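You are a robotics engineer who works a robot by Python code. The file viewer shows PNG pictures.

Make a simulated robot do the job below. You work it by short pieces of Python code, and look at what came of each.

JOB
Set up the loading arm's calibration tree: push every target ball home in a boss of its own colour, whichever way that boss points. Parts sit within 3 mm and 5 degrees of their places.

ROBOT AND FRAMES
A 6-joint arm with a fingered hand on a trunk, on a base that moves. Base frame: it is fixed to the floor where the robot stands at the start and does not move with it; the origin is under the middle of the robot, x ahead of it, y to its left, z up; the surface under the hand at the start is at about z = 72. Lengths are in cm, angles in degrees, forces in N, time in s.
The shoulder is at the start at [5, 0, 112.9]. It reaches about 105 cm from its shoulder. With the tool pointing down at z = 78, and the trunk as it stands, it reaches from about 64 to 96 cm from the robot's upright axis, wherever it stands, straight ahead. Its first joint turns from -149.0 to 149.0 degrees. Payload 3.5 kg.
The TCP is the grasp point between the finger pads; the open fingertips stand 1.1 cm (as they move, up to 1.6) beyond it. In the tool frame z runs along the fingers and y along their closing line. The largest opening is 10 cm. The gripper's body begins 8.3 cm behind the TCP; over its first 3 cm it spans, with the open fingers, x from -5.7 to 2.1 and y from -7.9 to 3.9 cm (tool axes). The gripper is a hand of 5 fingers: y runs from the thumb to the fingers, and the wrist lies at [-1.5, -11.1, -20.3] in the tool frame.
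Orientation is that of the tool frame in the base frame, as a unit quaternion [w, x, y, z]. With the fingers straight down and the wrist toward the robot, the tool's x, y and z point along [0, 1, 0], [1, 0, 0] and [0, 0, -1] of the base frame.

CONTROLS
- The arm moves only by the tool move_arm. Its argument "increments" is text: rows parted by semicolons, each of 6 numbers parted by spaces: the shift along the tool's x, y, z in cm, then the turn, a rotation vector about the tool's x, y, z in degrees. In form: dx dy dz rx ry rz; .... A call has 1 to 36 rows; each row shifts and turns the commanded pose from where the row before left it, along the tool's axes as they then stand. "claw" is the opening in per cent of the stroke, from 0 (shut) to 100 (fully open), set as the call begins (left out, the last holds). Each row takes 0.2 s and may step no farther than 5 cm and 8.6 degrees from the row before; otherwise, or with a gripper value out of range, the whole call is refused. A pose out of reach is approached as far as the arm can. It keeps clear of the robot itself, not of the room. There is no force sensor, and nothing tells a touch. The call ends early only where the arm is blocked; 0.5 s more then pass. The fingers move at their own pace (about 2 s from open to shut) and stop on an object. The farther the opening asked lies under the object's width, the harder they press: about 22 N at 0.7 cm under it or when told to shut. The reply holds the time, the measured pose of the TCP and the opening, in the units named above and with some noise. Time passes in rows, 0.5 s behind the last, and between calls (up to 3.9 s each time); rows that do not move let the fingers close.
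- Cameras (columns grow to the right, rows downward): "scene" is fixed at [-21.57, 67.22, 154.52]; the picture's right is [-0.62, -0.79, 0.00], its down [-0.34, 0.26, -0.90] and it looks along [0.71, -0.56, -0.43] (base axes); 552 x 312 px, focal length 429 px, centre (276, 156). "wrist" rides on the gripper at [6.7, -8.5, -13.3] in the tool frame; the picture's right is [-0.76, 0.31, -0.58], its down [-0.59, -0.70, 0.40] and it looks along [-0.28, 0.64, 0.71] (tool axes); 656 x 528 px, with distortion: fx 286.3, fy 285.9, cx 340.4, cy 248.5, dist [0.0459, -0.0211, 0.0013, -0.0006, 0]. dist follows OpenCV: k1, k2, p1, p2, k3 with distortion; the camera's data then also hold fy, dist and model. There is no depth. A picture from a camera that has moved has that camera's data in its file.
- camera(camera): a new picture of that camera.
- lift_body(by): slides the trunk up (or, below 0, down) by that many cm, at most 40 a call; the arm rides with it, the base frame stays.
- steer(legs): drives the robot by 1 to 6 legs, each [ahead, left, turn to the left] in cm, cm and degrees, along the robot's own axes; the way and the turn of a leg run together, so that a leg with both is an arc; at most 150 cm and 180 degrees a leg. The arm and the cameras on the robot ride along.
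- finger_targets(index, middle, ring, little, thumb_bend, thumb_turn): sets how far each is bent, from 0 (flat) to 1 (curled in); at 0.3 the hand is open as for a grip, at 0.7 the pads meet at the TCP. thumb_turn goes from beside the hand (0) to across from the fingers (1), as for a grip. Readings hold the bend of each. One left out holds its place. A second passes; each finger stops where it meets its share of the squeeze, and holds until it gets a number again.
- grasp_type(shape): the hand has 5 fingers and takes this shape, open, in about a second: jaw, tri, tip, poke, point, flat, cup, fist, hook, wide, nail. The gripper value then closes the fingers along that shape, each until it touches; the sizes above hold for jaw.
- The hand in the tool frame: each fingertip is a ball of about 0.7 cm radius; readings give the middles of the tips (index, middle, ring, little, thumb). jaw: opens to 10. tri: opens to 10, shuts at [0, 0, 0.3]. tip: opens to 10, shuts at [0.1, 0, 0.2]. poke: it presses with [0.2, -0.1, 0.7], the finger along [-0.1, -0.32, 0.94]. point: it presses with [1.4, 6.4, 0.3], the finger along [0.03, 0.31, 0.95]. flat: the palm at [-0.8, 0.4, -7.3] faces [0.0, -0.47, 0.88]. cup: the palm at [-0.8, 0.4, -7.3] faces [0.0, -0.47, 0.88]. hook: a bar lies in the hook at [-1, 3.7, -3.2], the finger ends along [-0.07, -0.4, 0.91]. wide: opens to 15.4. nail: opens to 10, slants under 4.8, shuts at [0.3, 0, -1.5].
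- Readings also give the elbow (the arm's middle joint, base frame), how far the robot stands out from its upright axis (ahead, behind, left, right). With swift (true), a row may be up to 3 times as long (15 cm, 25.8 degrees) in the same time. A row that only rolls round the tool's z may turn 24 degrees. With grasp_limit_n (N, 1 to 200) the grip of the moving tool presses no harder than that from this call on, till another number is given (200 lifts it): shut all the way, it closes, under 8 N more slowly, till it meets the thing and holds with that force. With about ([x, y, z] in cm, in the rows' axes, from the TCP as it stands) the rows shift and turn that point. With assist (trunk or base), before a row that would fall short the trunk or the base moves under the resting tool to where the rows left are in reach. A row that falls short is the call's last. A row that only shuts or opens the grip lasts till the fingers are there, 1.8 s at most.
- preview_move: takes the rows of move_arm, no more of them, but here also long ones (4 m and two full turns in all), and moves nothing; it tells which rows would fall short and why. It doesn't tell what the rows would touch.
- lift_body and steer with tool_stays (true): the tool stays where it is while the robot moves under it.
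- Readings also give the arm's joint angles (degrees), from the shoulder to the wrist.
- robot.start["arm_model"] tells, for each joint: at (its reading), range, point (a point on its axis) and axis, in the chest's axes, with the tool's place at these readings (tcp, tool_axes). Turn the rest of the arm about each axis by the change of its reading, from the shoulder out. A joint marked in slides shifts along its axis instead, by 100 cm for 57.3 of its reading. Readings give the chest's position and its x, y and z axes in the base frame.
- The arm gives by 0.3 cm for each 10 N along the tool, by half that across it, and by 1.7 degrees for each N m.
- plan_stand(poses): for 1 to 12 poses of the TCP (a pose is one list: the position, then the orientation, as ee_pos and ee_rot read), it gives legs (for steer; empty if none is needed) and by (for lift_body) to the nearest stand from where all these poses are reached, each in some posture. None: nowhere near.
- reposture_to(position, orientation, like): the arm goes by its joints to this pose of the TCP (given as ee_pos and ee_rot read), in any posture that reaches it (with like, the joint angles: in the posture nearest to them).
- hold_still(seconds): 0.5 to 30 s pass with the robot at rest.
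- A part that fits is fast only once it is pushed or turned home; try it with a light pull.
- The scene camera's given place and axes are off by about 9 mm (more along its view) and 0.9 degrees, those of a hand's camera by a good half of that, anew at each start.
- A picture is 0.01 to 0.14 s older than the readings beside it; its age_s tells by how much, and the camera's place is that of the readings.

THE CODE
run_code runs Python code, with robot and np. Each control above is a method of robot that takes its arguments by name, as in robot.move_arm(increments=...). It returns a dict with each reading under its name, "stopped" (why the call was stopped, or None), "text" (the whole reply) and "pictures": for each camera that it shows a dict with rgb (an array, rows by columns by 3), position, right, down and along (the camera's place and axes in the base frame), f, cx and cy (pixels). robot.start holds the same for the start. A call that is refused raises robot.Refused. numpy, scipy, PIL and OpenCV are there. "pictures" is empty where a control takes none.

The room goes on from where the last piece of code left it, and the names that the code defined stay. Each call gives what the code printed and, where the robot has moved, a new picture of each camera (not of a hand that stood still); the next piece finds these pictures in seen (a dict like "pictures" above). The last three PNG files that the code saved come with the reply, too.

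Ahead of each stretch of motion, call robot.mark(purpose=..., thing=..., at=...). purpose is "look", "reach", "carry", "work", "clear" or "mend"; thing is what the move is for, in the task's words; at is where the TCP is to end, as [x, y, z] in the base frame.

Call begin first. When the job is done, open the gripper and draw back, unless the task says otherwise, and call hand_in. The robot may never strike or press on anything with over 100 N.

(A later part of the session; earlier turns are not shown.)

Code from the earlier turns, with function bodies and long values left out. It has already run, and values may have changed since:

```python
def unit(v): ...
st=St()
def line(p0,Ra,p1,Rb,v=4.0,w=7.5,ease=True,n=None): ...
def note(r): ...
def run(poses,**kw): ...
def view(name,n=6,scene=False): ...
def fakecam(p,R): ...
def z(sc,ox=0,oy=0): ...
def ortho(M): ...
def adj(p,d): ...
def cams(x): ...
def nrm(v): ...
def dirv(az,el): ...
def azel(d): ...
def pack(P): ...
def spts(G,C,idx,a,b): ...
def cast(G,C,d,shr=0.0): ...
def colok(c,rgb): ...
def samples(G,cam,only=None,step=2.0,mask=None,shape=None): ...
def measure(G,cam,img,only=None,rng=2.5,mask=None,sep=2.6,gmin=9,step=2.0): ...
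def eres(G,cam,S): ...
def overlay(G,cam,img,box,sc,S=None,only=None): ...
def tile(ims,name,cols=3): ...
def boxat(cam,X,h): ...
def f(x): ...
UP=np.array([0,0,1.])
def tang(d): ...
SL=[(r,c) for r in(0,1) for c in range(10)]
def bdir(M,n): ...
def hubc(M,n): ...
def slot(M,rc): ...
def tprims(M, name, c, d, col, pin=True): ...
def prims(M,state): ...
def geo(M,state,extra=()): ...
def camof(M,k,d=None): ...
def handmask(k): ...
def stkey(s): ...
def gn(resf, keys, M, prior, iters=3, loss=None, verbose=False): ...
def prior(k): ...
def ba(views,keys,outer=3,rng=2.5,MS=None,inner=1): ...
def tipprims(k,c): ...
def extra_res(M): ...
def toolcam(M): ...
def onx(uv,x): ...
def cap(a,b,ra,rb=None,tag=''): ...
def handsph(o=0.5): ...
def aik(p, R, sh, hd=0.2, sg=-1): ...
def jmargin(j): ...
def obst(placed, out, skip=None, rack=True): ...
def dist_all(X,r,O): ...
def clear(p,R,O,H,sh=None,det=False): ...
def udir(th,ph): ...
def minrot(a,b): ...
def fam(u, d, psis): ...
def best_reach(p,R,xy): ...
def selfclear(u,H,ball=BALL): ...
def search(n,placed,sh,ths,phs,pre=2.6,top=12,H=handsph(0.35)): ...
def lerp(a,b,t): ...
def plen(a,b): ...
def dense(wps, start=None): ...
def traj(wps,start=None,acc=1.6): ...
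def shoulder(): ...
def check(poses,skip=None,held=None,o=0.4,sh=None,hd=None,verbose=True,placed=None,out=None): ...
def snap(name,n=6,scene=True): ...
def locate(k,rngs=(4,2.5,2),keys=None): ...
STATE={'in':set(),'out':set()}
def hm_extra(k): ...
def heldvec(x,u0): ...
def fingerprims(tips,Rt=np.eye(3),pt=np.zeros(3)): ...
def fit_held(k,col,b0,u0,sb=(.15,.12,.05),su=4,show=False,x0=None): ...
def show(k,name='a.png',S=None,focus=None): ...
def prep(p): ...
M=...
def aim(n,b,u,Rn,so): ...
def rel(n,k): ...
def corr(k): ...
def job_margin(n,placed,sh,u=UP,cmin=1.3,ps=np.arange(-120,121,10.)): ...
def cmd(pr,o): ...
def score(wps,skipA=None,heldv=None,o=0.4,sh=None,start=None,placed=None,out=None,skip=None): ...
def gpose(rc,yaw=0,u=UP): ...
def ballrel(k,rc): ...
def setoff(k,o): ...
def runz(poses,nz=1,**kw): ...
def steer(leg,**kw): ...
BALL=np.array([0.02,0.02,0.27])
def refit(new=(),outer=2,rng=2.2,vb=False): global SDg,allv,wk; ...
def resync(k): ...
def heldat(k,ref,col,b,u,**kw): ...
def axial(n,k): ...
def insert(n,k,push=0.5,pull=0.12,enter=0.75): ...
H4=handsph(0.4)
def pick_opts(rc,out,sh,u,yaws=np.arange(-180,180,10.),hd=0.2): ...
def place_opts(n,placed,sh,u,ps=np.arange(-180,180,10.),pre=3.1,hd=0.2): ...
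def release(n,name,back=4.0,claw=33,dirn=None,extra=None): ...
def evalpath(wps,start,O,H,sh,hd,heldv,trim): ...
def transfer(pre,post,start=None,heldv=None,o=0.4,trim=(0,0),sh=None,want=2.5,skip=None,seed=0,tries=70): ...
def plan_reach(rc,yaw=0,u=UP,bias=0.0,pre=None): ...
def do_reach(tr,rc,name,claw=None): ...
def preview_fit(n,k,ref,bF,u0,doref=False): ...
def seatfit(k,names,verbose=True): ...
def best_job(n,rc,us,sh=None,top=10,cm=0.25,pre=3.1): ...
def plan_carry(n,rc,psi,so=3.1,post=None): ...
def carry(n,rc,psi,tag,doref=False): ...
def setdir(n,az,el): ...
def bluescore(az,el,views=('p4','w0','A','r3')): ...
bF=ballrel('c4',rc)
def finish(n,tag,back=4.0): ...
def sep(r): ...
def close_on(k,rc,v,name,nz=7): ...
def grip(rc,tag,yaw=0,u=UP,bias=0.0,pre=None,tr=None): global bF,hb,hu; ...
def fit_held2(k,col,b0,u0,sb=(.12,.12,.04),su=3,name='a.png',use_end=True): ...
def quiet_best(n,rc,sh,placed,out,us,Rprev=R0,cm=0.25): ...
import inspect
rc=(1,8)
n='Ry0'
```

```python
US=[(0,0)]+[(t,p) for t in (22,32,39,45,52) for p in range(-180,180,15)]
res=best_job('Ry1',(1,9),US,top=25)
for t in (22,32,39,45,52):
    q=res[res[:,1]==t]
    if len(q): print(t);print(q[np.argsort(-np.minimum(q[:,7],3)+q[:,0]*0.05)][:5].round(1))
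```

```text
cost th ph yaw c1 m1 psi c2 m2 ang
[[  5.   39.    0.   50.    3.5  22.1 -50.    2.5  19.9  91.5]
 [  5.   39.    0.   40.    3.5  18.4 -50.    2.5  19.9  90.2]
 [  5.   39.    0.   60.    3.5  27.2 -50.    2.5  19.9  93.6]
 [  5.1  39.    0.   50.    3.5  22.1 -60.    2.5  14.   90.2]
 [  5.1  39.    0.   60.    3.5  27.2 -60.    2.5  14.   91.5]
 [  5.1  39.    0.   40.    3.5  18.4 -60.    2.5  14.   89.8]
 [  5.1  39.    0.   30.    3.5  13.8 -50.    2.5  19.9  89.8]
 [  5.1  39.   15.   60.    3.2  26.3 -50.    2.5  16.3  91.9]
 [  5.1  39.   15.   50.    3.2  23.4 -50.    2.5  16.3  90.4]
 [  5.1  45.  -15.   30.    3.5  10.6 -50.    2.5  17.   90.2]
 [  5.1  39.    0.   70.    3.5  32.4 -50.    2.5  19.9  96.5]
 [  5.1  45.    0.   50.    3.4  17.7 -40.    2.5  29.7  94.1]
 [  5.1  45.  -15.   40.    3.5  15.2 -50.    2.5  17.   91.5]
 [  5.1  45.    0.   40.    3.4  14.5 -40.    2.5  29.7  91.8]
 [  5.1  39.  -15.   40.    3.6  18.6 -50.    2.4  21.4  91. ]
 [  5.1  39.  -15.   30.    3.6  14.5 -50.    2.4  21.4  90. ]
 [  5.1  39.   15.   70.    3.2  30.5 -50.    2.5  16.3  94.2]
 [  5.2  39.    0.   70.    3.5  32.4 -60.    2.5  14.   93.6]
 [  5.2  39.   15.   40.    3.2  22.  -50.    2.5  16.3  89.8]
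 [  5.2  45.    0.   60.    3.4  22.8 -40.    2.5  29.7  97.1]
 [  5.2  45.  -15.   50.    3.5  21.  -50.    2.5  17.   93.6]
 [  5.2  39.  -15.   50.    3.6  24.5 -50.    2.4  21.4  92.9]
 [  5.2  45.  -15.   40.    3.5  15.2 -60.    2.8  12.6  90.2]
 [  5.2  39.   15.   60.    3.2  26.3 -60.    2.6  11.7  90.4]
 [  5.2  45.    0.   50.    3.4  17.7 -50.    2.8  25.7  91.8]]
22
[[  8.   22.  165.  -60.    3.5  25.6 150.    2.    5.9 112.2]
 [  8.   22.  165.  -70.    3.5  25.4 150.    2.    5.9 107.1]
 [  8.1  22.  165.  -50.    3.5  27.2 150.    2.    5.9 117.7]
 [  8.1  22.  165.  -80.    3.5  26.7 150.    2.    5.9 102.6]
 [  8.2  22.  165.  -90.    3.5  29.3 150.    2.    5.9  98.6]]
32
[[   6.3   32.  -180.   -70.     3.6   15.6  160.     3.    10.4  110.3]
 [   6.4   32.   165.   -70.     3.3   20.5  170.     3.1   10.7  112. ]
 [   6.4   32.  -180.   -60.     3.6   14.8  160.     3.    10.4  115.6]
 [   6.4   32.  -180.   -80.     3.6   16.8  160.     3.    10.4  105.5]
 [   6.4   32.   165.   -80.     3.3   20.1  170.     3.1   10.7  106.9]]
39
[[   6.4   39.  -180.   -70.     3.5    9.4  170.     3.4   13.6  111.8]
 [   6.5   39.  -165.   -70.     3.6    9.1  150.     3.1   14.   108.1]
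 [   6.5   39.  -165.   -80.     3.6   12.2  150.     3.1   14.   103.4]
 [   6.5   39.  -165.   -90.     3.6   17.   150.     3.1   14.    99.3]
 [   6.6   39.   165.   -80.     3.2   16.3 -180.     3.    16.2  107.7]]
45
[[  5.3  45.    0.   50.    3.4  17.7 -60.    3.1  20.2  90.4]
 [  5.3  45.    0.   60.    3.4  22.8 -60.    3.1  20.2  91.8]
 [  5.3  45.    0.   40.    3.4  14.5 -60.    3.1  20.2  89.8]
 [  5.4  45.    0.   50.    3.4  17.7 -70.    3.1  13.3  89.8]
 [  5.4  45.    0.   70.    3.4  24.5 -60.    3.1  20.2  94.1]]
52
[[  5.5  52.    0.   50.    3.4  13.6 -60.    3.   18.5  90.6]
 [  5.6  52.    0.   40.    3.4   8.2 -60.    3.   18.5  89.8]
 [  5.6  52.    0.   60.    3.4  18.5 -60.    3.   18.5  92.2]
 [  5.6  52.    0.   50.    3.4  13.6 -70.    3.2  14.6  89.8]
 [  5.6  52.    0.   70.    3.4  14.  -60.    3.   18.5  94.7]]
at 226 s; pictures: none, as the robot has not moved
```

```python
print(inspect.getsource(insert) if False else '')
rc=(1,9); n='Ry1'; U=udir(42,0); print(U, selfclear(U,H4))
d=bdir(M,n);O=obst(STATE['in'],set(SL),None);sh=shoulder()
for psi in (-40,-45,-50,-55,-60):
    R=fam(U,-d,np.array([float(psi)]));p=hubc(M,n)+d*9.76-R@BALL
    print(psi,[clear(p+d*s,R,O,H4,sh,True).round(1).tolist() for s in (-.5,0,3.1,6.6)],jmargin(aik(p+d*3.1,R,sh,.2)).round(1), aik(p+d*3.1,R,sh,.2).round(0))
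trR=plan_reach(rc,50,U)
import subprocess
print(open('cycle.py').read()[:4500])
```

```text
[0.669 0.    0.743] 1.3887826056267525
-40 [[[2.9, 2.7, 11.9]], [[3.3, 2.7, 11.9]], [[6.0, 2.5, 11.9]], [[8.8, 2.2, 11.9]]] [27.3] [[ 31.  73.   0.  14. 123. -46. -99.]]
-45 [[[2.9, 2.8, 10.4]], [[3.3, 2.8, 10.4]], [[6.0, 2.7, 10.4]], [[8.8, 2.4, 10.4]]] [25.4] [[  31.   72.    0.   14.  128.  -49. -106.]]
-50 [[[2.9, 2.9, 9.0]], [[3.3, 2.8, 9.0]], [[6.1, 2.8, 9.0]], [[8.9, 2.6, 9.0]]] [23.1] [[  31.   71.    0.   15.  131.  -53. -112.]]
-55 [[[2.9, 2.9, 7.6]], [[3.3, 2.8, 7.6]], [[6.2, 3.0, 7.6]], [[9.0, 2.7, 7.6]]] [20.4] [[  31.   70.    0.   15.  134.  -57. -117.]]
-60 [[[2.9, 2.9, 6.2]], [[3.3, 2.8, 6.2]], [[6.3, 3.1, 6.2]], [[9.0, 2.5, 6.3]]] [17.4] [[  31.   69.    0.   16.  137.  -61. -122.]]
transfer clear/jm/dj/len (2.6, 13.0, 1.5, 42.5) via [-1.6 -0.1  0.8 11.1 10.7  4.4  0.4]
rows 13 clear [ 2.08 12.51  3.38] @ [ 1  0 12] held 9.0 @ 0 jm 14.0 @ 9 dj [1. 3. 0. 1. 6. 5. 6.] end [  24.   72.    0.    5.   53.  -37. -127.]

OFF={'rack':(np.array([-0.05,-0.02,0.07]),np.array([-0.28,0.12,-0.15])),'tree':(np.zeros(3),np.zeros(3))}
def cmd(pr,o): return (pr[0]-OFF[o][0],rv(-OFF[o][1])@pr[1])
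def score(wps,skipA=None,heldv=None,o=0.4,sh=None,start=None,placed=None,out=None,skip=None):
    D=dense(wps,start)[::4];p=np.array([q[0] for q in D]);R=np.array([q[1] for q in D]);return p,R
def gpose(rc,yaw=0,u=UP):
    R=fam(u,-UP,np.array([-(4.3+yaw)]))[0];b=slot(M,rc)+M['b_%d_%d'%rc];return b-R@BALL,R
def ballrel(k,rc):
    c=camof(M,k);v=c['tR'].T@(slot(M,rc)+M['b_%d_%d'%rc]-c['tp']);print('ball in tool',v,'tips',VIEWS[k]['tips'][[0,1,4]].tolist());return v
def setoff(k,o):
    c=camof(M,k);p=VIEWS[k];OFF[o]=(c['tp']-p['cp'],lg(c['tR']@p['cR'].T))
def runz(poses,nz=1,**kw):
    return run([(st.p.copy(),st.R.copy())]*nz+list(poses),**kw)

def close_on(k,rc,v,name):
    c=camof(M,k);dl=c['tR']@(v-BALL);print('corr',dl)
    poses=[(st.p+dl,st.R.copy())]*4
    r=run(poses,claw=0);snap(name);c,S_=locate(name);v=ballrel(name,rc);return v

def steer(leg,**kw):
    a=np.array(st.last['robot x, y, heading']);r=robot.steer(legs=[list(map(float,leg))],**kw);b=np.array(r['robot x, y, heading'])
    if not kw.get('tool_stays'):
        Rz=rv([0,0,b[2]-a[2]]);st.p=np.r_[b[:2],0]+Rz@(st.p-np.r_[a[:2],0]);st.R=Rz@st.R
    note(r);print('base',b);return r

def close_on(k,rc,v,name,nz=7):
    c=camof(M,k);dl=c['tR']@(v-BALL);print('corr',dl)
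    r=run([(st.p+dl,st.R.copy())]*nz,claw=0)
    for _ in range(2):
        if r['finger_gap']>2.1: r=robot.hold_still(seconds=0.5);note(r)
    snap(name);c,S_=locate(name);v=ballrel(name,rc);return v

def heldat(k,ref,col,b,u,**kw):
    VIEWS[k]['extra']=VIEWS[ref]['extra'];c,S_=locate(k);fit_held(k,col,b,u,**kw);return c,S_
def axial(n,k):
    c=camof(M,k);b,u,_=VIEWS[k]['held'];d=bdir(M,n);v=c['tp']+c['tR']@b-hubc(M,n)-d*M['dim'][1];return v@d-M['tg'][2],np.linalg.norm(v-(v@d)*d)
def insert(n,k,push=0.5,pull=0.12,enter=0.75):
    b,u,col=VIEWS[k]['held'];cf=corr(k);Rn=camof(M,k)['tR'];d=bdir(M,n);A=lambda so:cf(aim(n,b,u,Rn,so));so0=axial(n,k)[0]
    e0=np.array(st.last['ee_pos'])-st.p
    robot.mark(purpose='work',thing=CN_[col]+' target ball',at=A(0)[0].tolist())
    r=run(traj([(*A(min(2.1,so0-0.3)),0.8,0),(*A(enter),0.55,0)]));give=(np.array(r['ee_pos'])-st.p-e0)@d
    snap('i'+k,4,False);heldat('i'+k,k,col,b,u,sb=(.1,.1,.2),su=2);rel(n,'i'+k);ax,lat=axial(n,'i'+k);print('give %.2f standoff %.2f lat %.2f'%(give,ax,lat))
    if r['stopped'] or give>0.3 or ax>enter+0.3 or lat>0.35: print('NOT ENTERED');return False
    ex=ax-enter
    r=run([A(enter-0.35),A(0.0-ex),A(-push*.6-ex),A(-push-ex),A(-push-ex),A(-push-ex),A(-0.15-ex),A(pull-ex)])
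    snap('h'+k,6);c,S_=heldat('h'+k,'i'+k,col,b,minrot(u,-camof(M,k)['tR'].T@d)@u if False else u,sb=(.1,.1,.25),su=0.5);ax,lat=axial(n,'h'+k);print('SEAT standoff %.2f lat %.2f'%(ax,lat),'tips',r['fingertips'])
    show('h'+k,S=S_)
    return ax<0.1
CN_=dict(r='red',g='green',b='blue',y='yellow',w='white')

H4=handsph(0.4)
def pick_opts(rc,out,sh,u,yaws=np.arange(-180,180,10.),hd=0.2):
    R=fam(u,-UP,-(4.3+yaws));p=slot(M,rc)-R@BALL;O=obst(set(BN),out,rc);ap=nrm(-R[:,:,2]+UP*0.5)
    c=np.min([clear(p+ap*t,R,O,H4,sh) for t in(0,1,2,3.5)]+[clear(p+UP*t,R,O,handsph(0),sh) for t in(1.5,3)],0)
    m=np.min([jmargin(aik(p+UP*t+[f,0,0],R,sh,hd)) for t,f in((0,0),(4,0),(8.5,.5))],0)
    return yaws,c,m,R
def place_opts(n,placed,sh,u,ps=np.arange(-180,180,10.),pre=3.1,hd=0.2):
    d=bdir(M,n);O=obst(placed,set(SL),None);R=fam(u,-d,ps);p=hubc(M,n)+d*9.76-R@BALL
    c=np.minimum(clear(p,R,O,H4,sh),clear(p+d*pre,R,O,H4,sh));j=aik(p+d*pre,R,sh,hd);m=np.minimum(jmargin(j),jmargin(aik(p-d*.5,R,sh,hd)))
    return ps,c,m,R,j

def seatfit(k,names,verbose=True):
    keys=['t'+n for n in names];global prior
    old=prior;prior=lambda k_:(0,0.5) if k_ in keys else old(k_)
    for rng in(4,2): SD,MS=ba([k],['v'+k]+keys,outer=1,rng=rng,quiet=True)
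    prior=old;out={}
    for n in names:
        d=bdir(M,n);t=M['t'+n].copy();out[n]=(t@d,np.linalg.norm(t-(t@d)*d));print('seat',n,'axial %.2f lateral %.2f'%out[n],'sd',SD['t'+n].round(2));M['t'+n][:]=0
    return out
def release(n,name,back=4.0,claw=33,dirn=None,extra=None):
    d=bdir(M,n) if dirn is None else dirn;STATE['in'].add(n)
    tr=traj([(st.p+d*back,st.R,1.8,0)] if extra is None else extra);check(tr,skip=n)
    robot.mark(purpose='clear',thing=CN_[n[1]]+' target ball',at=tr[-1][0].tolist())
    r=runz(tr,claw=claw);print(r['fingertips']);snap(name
at 226 s; pictures: none, as the robot has not moved
```

```python
grip(rc,'12',50,U,tr=trR)
u0=camof(M,'c12')['tR'].T@(-UP)
hb,hu=fit_held2('c12','y',bF,u0,su=1.5,name='b.png')
print(u0)
```

```text
t 228.9 pos [69.57, -17.56, 79.33] err [ 0.089  0.065 -0.059] rot err [-0.15 -0.03  0.02] gap 3.19 j [24.5, 71.9, 0.0, 4.7, 53.5, -37.4, -127.3] chest [-0.79, 2.53, 112.75] STOP: None
{'g12': (324, 0.19), 'x': (11, 0.35)}
v [-0.055 -0.148  0.    -0.029  0.127 -0.075] sd [0.005 0.006 0.008 0.023 0.02  0.015] true-cmd [ 0.036 -0.08  -0.022] [0.127 0.022 0.162]
ball in tool [-0.029  0.058  0.175] tips [[0.86, 2.27, 0.42], [-0.91, 2.37, 0.39], [0.02, -2.49, 0.31]]
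corr [0.    0.046 0.104]
t 230.8 pos [69.45, -17.58, 79.53] err [-0.031 -0.001  0.038] rot err [-0.15 -0.03  0.02] gap 1.75 j [24.5, 72.1, 0.0, 4.7, 53.2, -37.5, -127.0] chest [-0.79, 2.53, 112.75] STOP: None
{'c12': (297, 0.23), 'x': (11, 0.35)}
v [-0.046  0.031  0.138 -0.071  0.135  0.007] sd [0.006 0.007 0.008 0.023 0.019 0.016] true-cmd [ 0.09  -0.049 -0.033] [ 0.201 -0.022  0.129]
ball in tool [ 0.032 -0.036  0.244] tips [[0.82, 1.38, 0.25], [-0.93, 1.26, 0.35], [-0.13, -1.88, 0.34]]
held ball [ 0.013 -0.105  0.265] u [0.639 0.046 0.768] tilt 3.6 sd [0.016 0.019 0.026 0.407 0.279] n [67 47 20] res [0.08, -0.2, 0.15] mad 0.25
held2 ball [ 0.02  -0.098  0.248] u [0.658 0.029 0.752] tilt 2.0 sd [0.02  0.022 0.035 0.846 0.547] off [-0.007  0.117] e [-0.051] n 68 [13  9  3]
[ 0.668 -0.005  0.745]
at 231 s; pictures: scene, wrist, a.png, b.png
```

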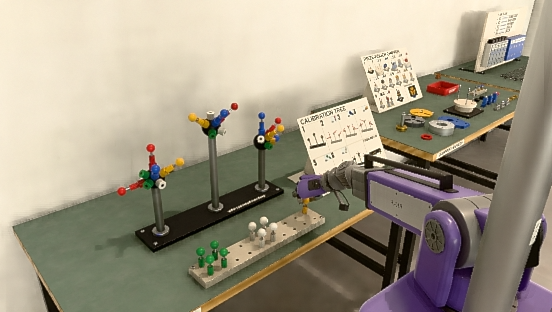

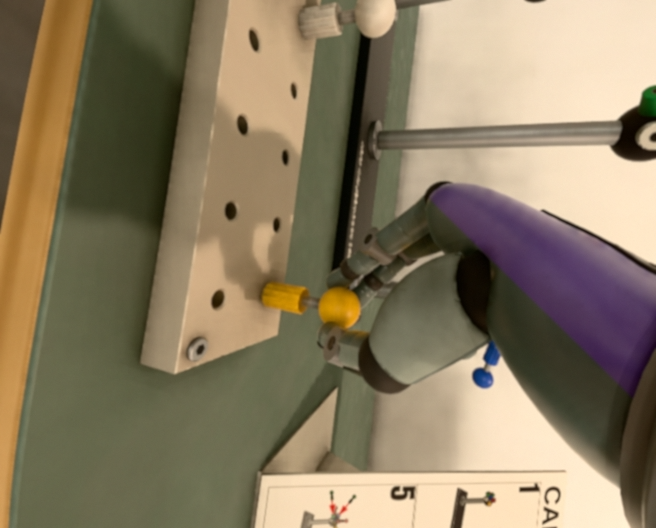

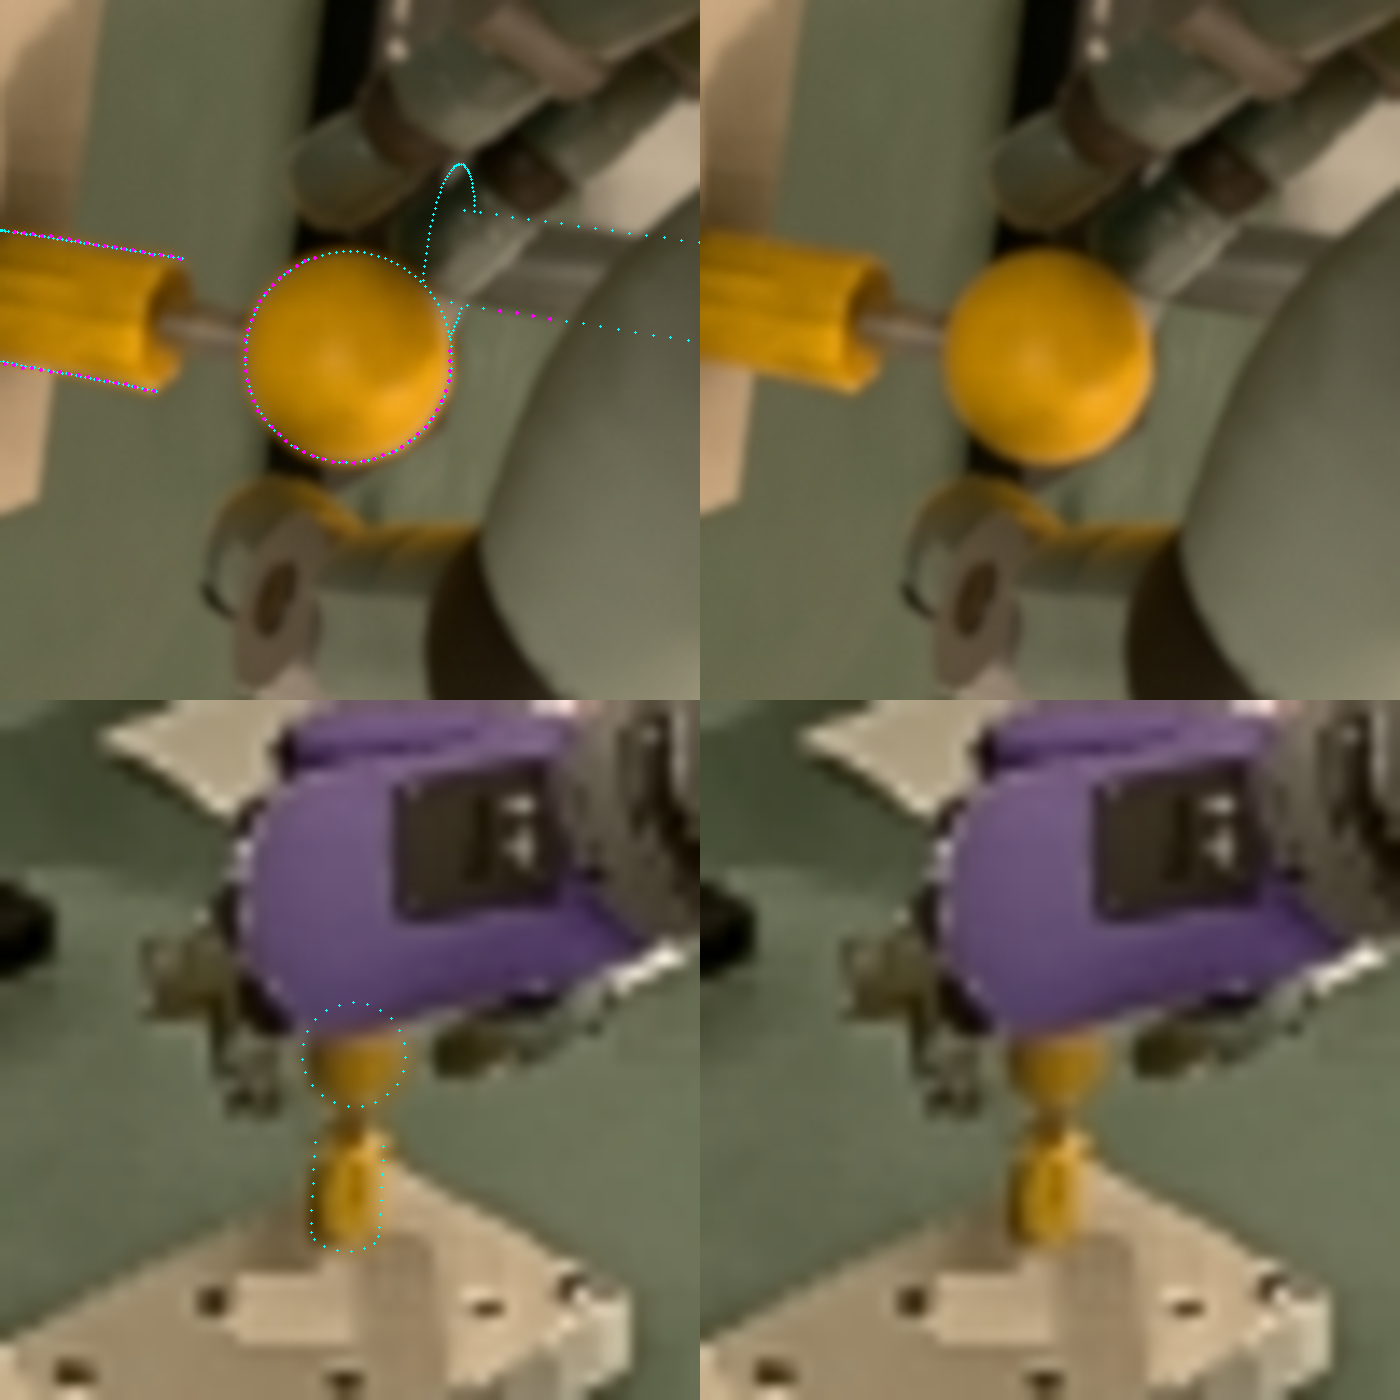

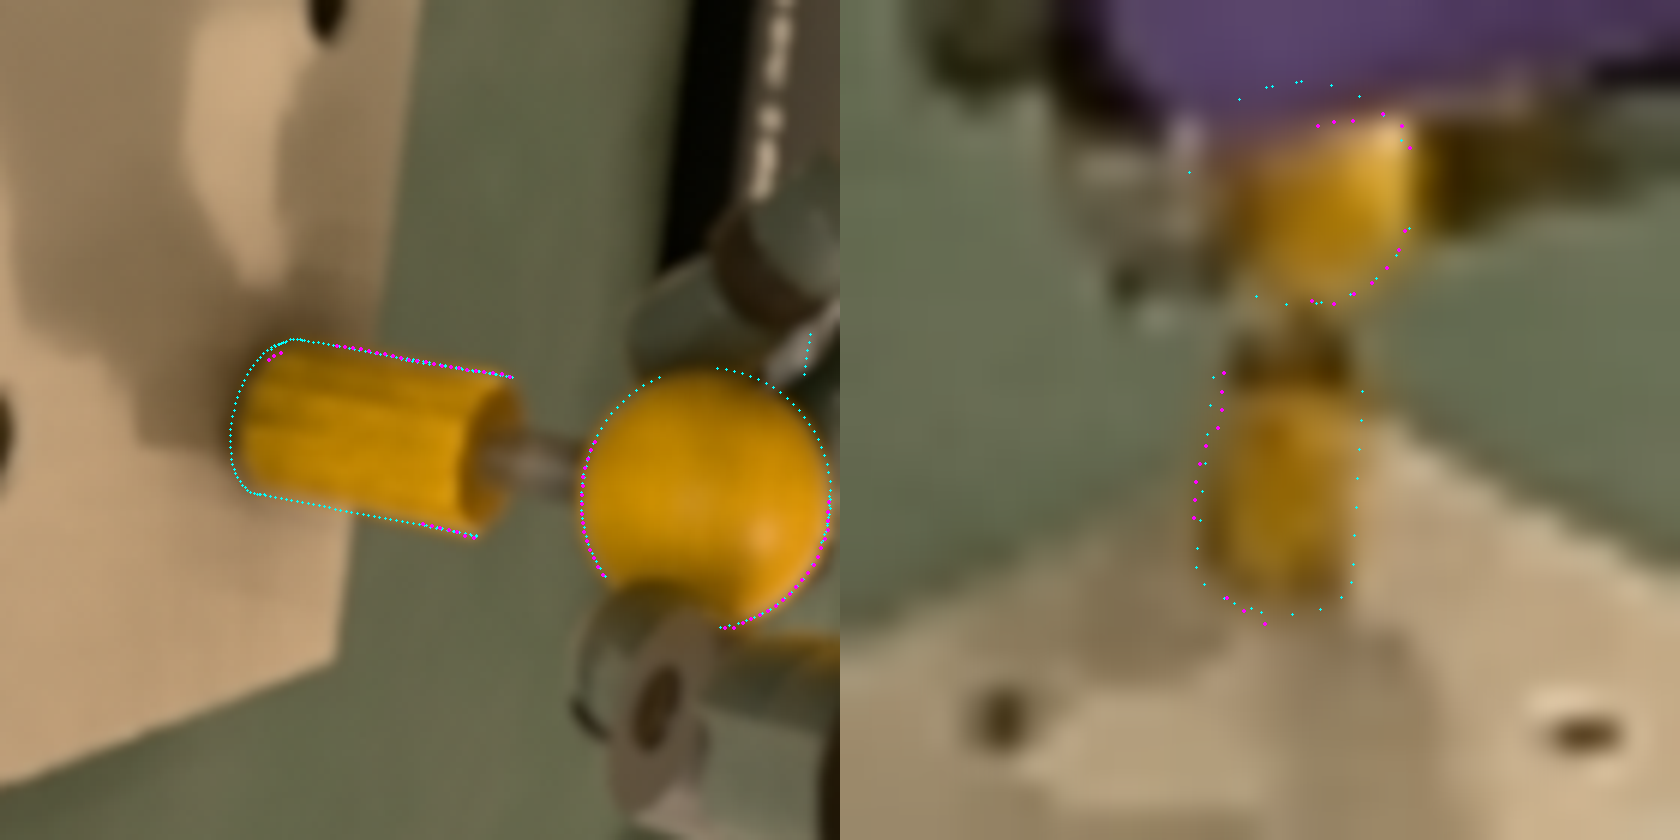

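```python
hu=unit(0.5*hu+0.5*u0)
trC,cc=plan_carry(n,rc,-50)
print(cc)
print(np.array([q[0] for q in trC]).round(1))
O=obst(STATE['in'],STATE['out'],None)
print(clear(np.array([q[0] for q in trC]),np.array([q[1] for q in trC]),O,handsph(0),shoulder(),True).round(1))
```

```text
transfer clear/jm/dj/len (4.8, 19.4, 2.0, 51.7) via None
rows 18 clear [6.24 2.43 4.48] @ [17 16  0] held 0.81 @ 17 jm 19.8 @ 3 dj [2. 3. 0. 1. 8. 3. 4.] end [  31.   71.    0.   15.  130.  -54. -112.]
(np.float64(2.4276714187415616), np.float64(0.8124189901068949), np.float64(19.815141337320206))
[[ 69.5 -17.6  80.5]
 [ 69.5 -17.6  81.6]
 [ 69.6 -17.6  83.5]
 [ 69.8 -17.6  86.6]
 [ 70.4 -18.   89.7]
 [ 71.6 -19.1  90.7]
 [ 72.7 -20.2  91. ]
 [ 73.9 -21.3  91.2]
 [ 75.1 -22.4  91.5]
 [ 76.3 -23.5  91.7]
 [ 77.5 -24.6  91.9]
 [ 78.6 -25.7  92.1]
 [ 79.8 -26.8  92.4]
 [ 81.  -27.9  92.6]
 [ 82.2 -29.   92.8]
 [ 83.5 -29.6  93. ]
 [ 85.1 -28.5  93.1]
 [ 85.7 -27.6  93.1]]
[[11.7 16.1  4.5]
 [12.2 16.4  5.6]
 [12.8 16.9  7.5]
 [14.3 17.8 10.6]
 [13.2 18.2 13.8]
 [12.  17.1 14.9]
 [11.2 15.7 14.9]
 [10.1 14.3 14.9]
 [ 9.2 12.9 15. ]
 [ 8.5 11.5 15. ]
 [ 8.3 10.1 14.9]
 [ 7.9  8.6 14.8]
 [ 7.8  7.1 14.8]
 [ 8.1  5.6 13.1]
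 [ 8.6  4.3 11.3]
 [ 8.9  3.   9.8]
 [ 7.2  2.4  9. ]
 [ 6.2  2.9  9. ]]
at 231 s; pictures: none, as the robot has not moved
```

```python
d=bdir(M,n)
trC,cc=plan_carry(n,rc,-50,post=lambda p1,R1:[(p1+d*2.4,R1,4.4,(5,2)),(p1,R1,2.0,0)])
assert cc[0]>2.3 and cc[1]>0.6 and cc[2]>5
robot.mark(purpose='carry',thing='yellow target ball',at=aim(n,hb,hu,trC[-1][1],0)[0].tolist())
r=run(trC);print(r['fingertips']);assert r['stopped'] is None and 1.0<r['finger_gap']<2.3
preview_fit(n,'p12','c12',bF,u0)
b2,u2=fit_held2('p12','y',hb,u0,su=1.5,name='b.png');rel(n,'p12')
```

```text
transfer clear/jm/dj/len (5.5, 19.4, 2.0, 51.4) via None
rows 18 clear [6.24 2.48 4.47] @ [17 16  0] held 0.81 @ 17 jm 19.9 @ 3 dj [2. 3. 0. 1. 8. 3. 4.] end [  31.   71.    0.   15.  130.  -54. -112.]
t 235.0 pos [85.7, -27.5, 93.25] err [0.04  0.062 0.112] rot err [-0.11  0.27 -0.16] gap 1.46 j [31.4, 70.9, 0.0, 14.8, 130.4, -54.6, -111.8] chest [-0.76, 2.49, 112.75] STOP: None
[[1.01, 1.28, 0.24], [-0.88, 1.14, 0.29], [-2.32, -1.98, -5.52], [-3.26, -1.68, -6.31], [0.1, -1.92, 0.29]]
{'p12': (650, 0.28), 'x': (11, 0.35)}
v [-0.091 -0.059  0.077  0.149  0.148 -0.008] sd [0.003 0.008 0.01  0.041 0.021 0.014] true-cmd [0.109 0.018 0.007] [-0.002 -0.105  0.437]
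held ball [ 0.155 -0.139  0.223] u [0.625 0.038 0.78 ] tilt 2.5 sd [0.017 0.022 0.031 0.353 0.242] n [62 49 21] res [-0.05, -0.16, 0.04] mad 0.19
{'p12': (654, 0.28), 'x': (11, 0.35)}
v [-0.091 -0.061  0.075  0.148  0.147 -0.006] sd [0.003 0.008 0.01  0.041 0.021 0.014] true-cmd [0.107 0.017 0.006] [-0.001 -0.105  0.435]
tip axial/lateral(tool) (np.float64(1.53), array([-0.14,  0.06,  0.12]))  ball (np.float64(8.02), array([ 0.05, -0.09, -0.04])) angle 2.6
held2 ball [ 0.146 -0.129  0.237] u [0.645 0.023 0.764] tilt 2.3 sd [0.017 0.021 0.03  0.711 0.411] off [-0.031 -0.032] e [-0.082] n 131 [19 15]
tip axial/lateral(tool) (np.float64(1.52), array([-0.03, -0.03,  0.03]))  ball (np.float64(8.02), array([ 0.04, -0.08, -0.03])) angle 0.9
at 235 s; pictures: scene, wrist, a.png, b.png
```

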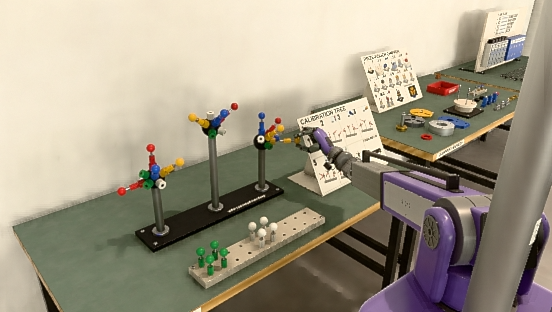

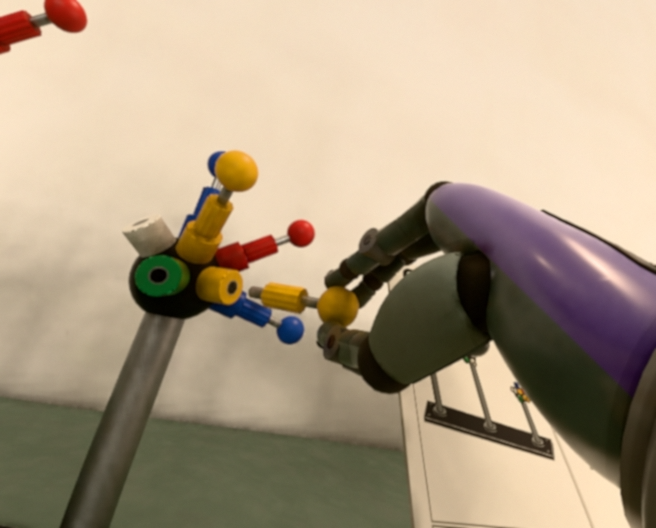

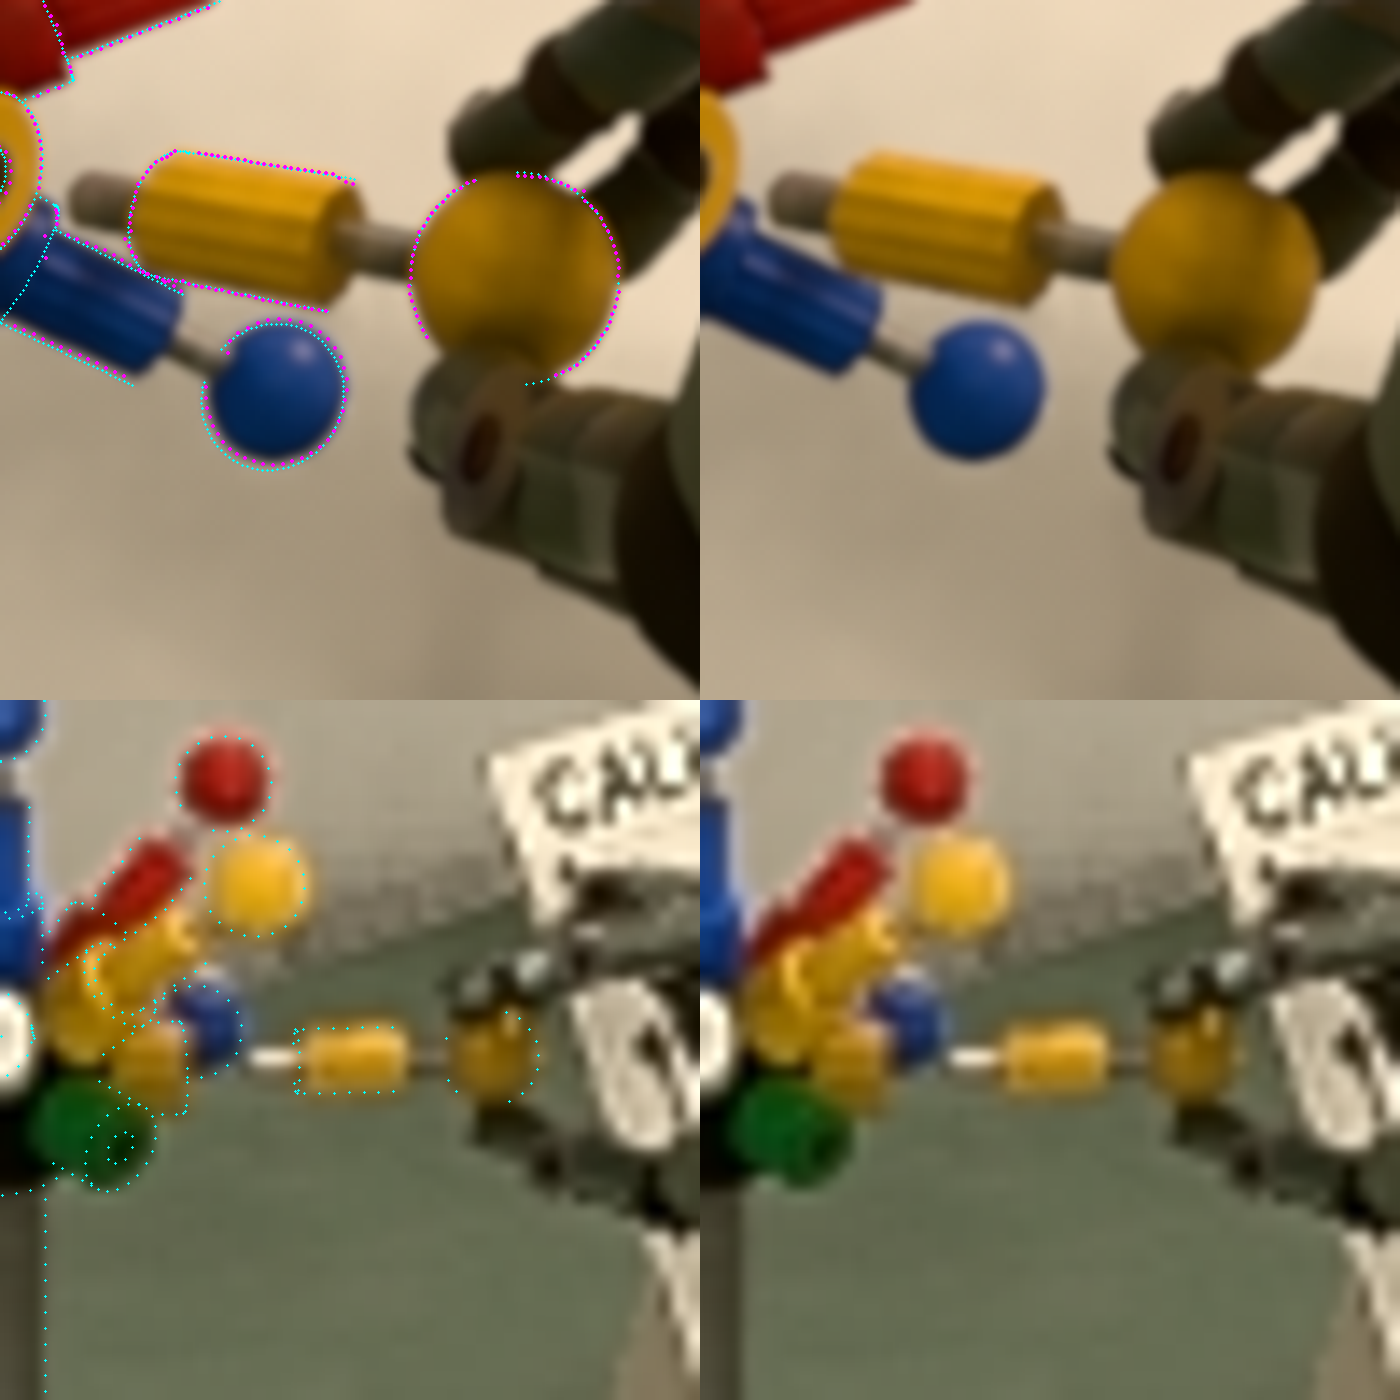

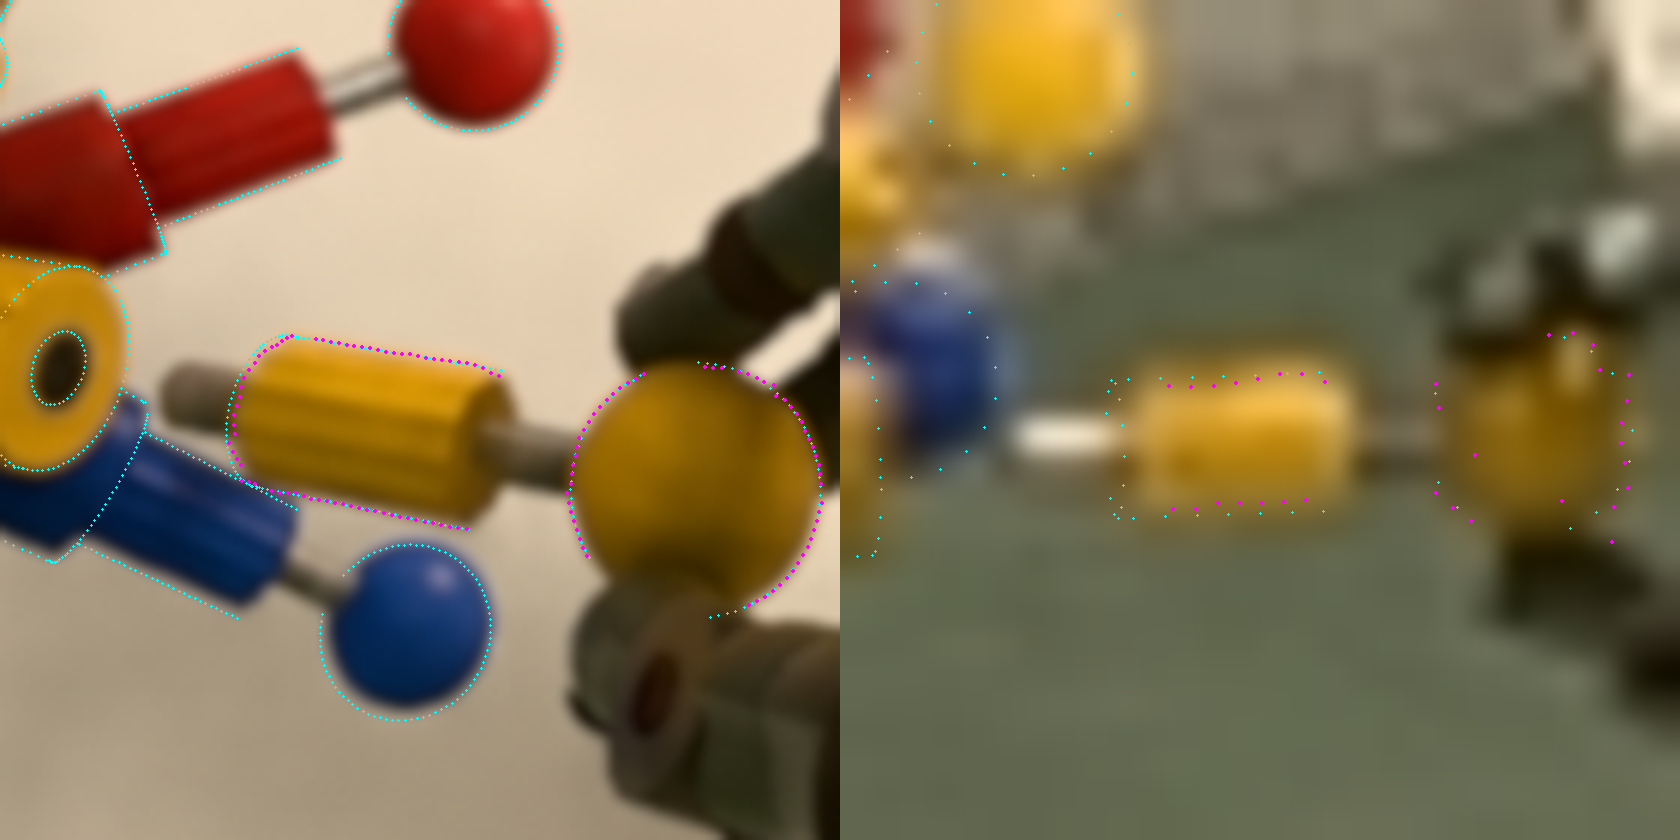

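```python
ok=insert(n,'p12',push=0.48,pull=0.15);print(ok)
```

```text
t 236.2 pos [86.93, -25.64, 93.16] err [ 0.063  0.04  -0.014] rot err [-0.23 -0.15 -0.05] gap 1.46 j [29.7, 71.0, 0.0, 14.9, 131.2, -53.6, -112.5] chest [-0.76, 2.5, 112.75] STOP: None
{'ip12': (659, 0.25), 'x': (11, 0.35)}
v [-0.011  0.079  0.046  0.13   0.13   0.024] sd [0.003 0.007 0.009 0.042 0.019 0.015] true-cmd [0.137 0.03  0.041] [ 0.001 -0.097 -0.039]
held ball [ 0.161 -0.149  0.208] u [0.629 0.037 0.777] tilt 1.5 sd [0.025 0.031 0.047 0.486 0.311] n [62 47 20] res [-0.03, -0.02, 0.0] mad 0.14
tip axial/lateral(tool) (np.float64(-0.72), array([-0.12,  0.14,  0.1 ]))  ball (np.float64(5.77), array([ 0.02,  0.02, -0.02])) angle 1.9
give 0.01 standoff 0.73 lat 0.03
t 238.3 pos [87.39, -25.09, 93.33] err [0.227 0.087 0.159] rot err [-0.23 -0.15 -0.05] gap 1.24 j [29.2, 71.0, 0.0, 14.9, 131.6, -53.3, -112.9] chest [-0.75, 2.54, 112.75] STOP: None
{'hp12': (648, 0.22), 'x': (11, 0.35)}
v [ 0.03  -0.129  0.018  0.129  0.215  0.043] sd [0.002 0.007 0.009 0.04  0.019 0.015] true-cmd [0.186 0.146 0.047] [ 0.051 -0.108  0.031]
held ball [ 0.135 -0.207  0.238] u [0.648 0.031 0.761] tilt 0.5 sd [0.022 0.029 0.043 0.407 0.257] n [66 45  7] res [-0.05, 0.02, 0.71] mad 0.19
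SEAT standoff 0.02 lat 0.04 tips [[0.89, 1.3, 0.27], [-0.88, 1.14, 0.29], [-2.32, -1.98, -5.52], [-3.26, -1.68, -6.31], [-0.14, -1.97, 0.33]]
True
at 238 s; pictures: scene, wrist, a.png
```

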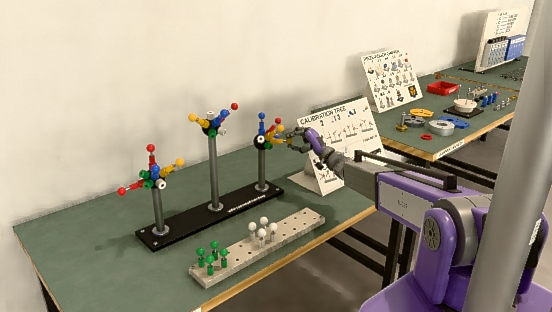

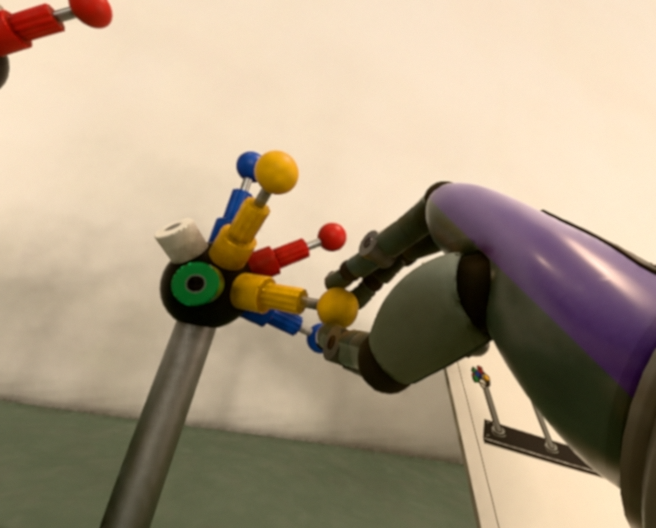

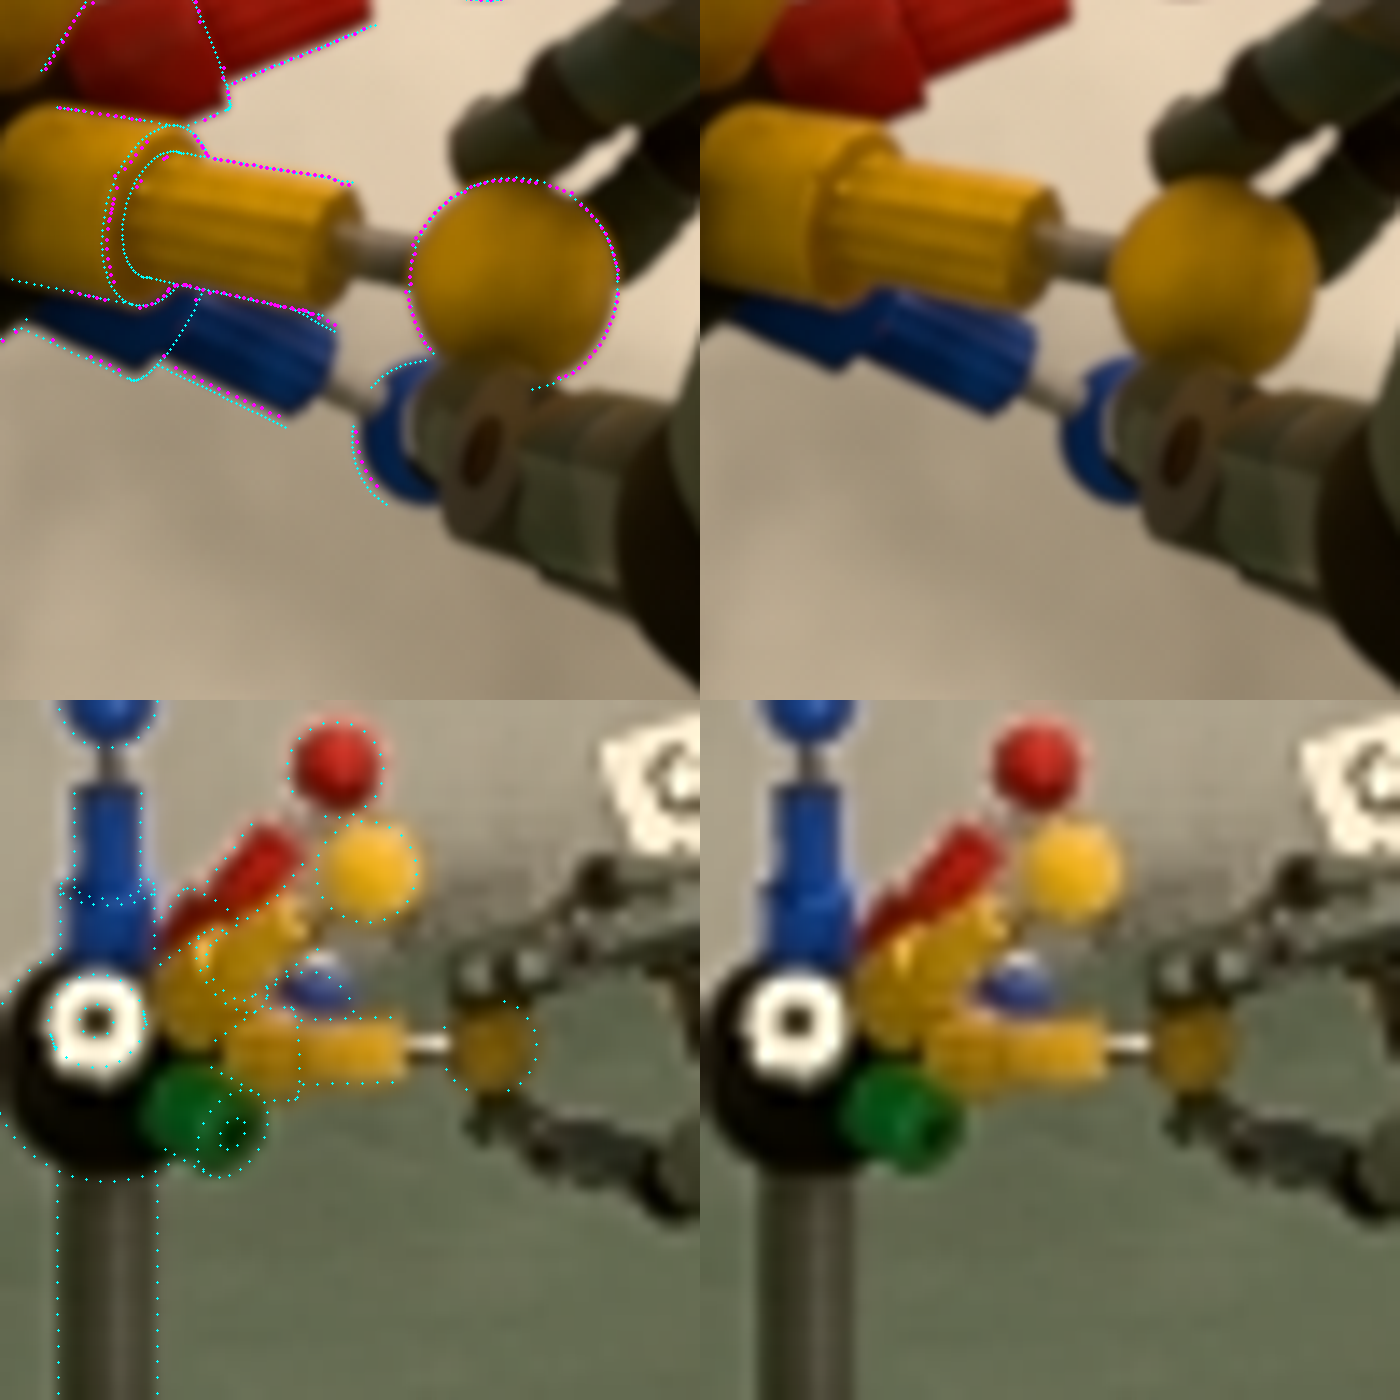

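```python
dd=unit(-st.R[:,2]+0.25*bdir(M,n));print(dd)
STATE['in'].add(n)
cc=check(traj([(st.p+dd*4,st.R,1.8,0)]),skip=n);assert cc[0]>2.0
release(n,'r12',dirn=dd);seatfit('r12_s',[n,'Ry0'])
US=[(0,0)]+[(12,p) for p in range(-180,180,45)]
for nn in ('Mg','Lg1','Rg','Lg0'):
    print(nn);res=best_job(nn,(0,1),US+([(t,p) for t in(22,32) for p in range(-180,180,45)] if nn=='Lg0' else []),top=4)
```

```text
[-0.842 -0.478  0.249]
rows 3 clear [5.05 3.36 9.34] @ [0 0 0] held 9.0 @ 0 jm 23.2 @ 0 dj [1. 0. 0. 1. 1. 1. 1.] end [  32.   71.    0.   14.  129.  -55. -110.]
rows 3 clear [5.05 3.36 9.34] @ [0 0 0] held 9.0 @ 0 jm 23.2 @ 0 dj [1. 0. 0. 1. 1. 1. 1.] end [  32.   71.    0.   14.  129.  -55. -110.]
t 240.3 pos [83.88, -27.08, 94.18] err [0.087 0.008 0.013] rot err [-0.23 -0.15 -0.05] gap 3.22 j [32.0, 71.2, 0.0, 13.7, 129.4, -55.1, -110.7] chest [-0.78, 2.49, 112.75] STOP: None
[[0.81, 2.45, 0.46], [-0.78, 2.25, 0.42], [-2.32, -1.66, -4.07], [-3.3, -1.64, -4.87], [-0.01, -2.51, 0.31]]
{'r12': (690, 0.23), 'x': (11, 0.35)}
v [-0.008  0.006  0.058  0.153  0.101  0.012] sd [0.004 0.007 0.011 0.036 0.023 0.014] true-cmd [ 0.143  0.02  -0.001] [-0.026 -0.074 -0.056]
seat Ry1 axial 0.03 lateral 0.03 sd 0.03 n 88
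seat Ry1 axial 0.08 lateral 0.01 sd 0.18 n 15
seat Ry0 axial 0.14 lateral 0.01 sd 0.17 n 18
Mg
cost th ph yaw c1 m1 psi c2 m2 ang
[[  5.2   0.    0.  -50.    0.6  21.7  40.    3.8  14.5 104.8]
 [  5.3   0.    0.  -50.    0.6  21.7  50.    3.8  10.6 104.7]
 [  5.7   0.    0.  -50.    0.6  21.7  30.    3.8   8.5 105.5]
 [  5.7  12.   90.  -60.    0.7  29.1  40.    3.5  15.4 105. ]]
Lg1
cost th ph yaw c1 m1 psi c2 m2 ang
[[  4.7   0.    0.  -50.    0.6  21.7   0.    3.8  16.4  98.5]
 [  4.7   0.    0.  -50.    0.6  21.7  10.    3.8  11.5  95.2]
 [  4.8   0.    0.  -50.    0.6  21.7 -10.    3.8  20.6 102.4]
 [  4.8   0.    0.  -50.    0.6  21.7 -20.    3.8  23.9 106.9]]
Rg
cost th ph yaw c1 m1 psi c2 m2 ang
[[   5.6   12.  -180.    50.     0.5   28.2  -20.     3.6   13.6   96.4]
 [   5.7   12.   135.    50.     0.5   31.2  -20.     3.5   14.3   97.1]
 [   5.7    0.     0.   -50.     0.6   21.7   70.     3.8   13.5   97. ]
 [   5.8   12.   135.    50.     0.5   31.2  -10.     3.5   19.8   99.5]]
Lg0
cost th ph yaw c1 m1 psi c2 m2 ang
[[   4.5   32.   -90.   -40.     0.7    9.4   20.     2.5   15.2   60.2]
 [   4.5   32.   -90.    50.     0.9    6.2  -20.     2.5   15.5   54.8]
 [   4.6   32.   -90.    60.     0.8   15.7  -20.     2.5   15.5   58.6]
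 [   4.7   32.  -135.    60.     0.9   32.3    0.     3.    14.2   73. ]]
at 240 s; pictures: scene, wrist, a.png
```

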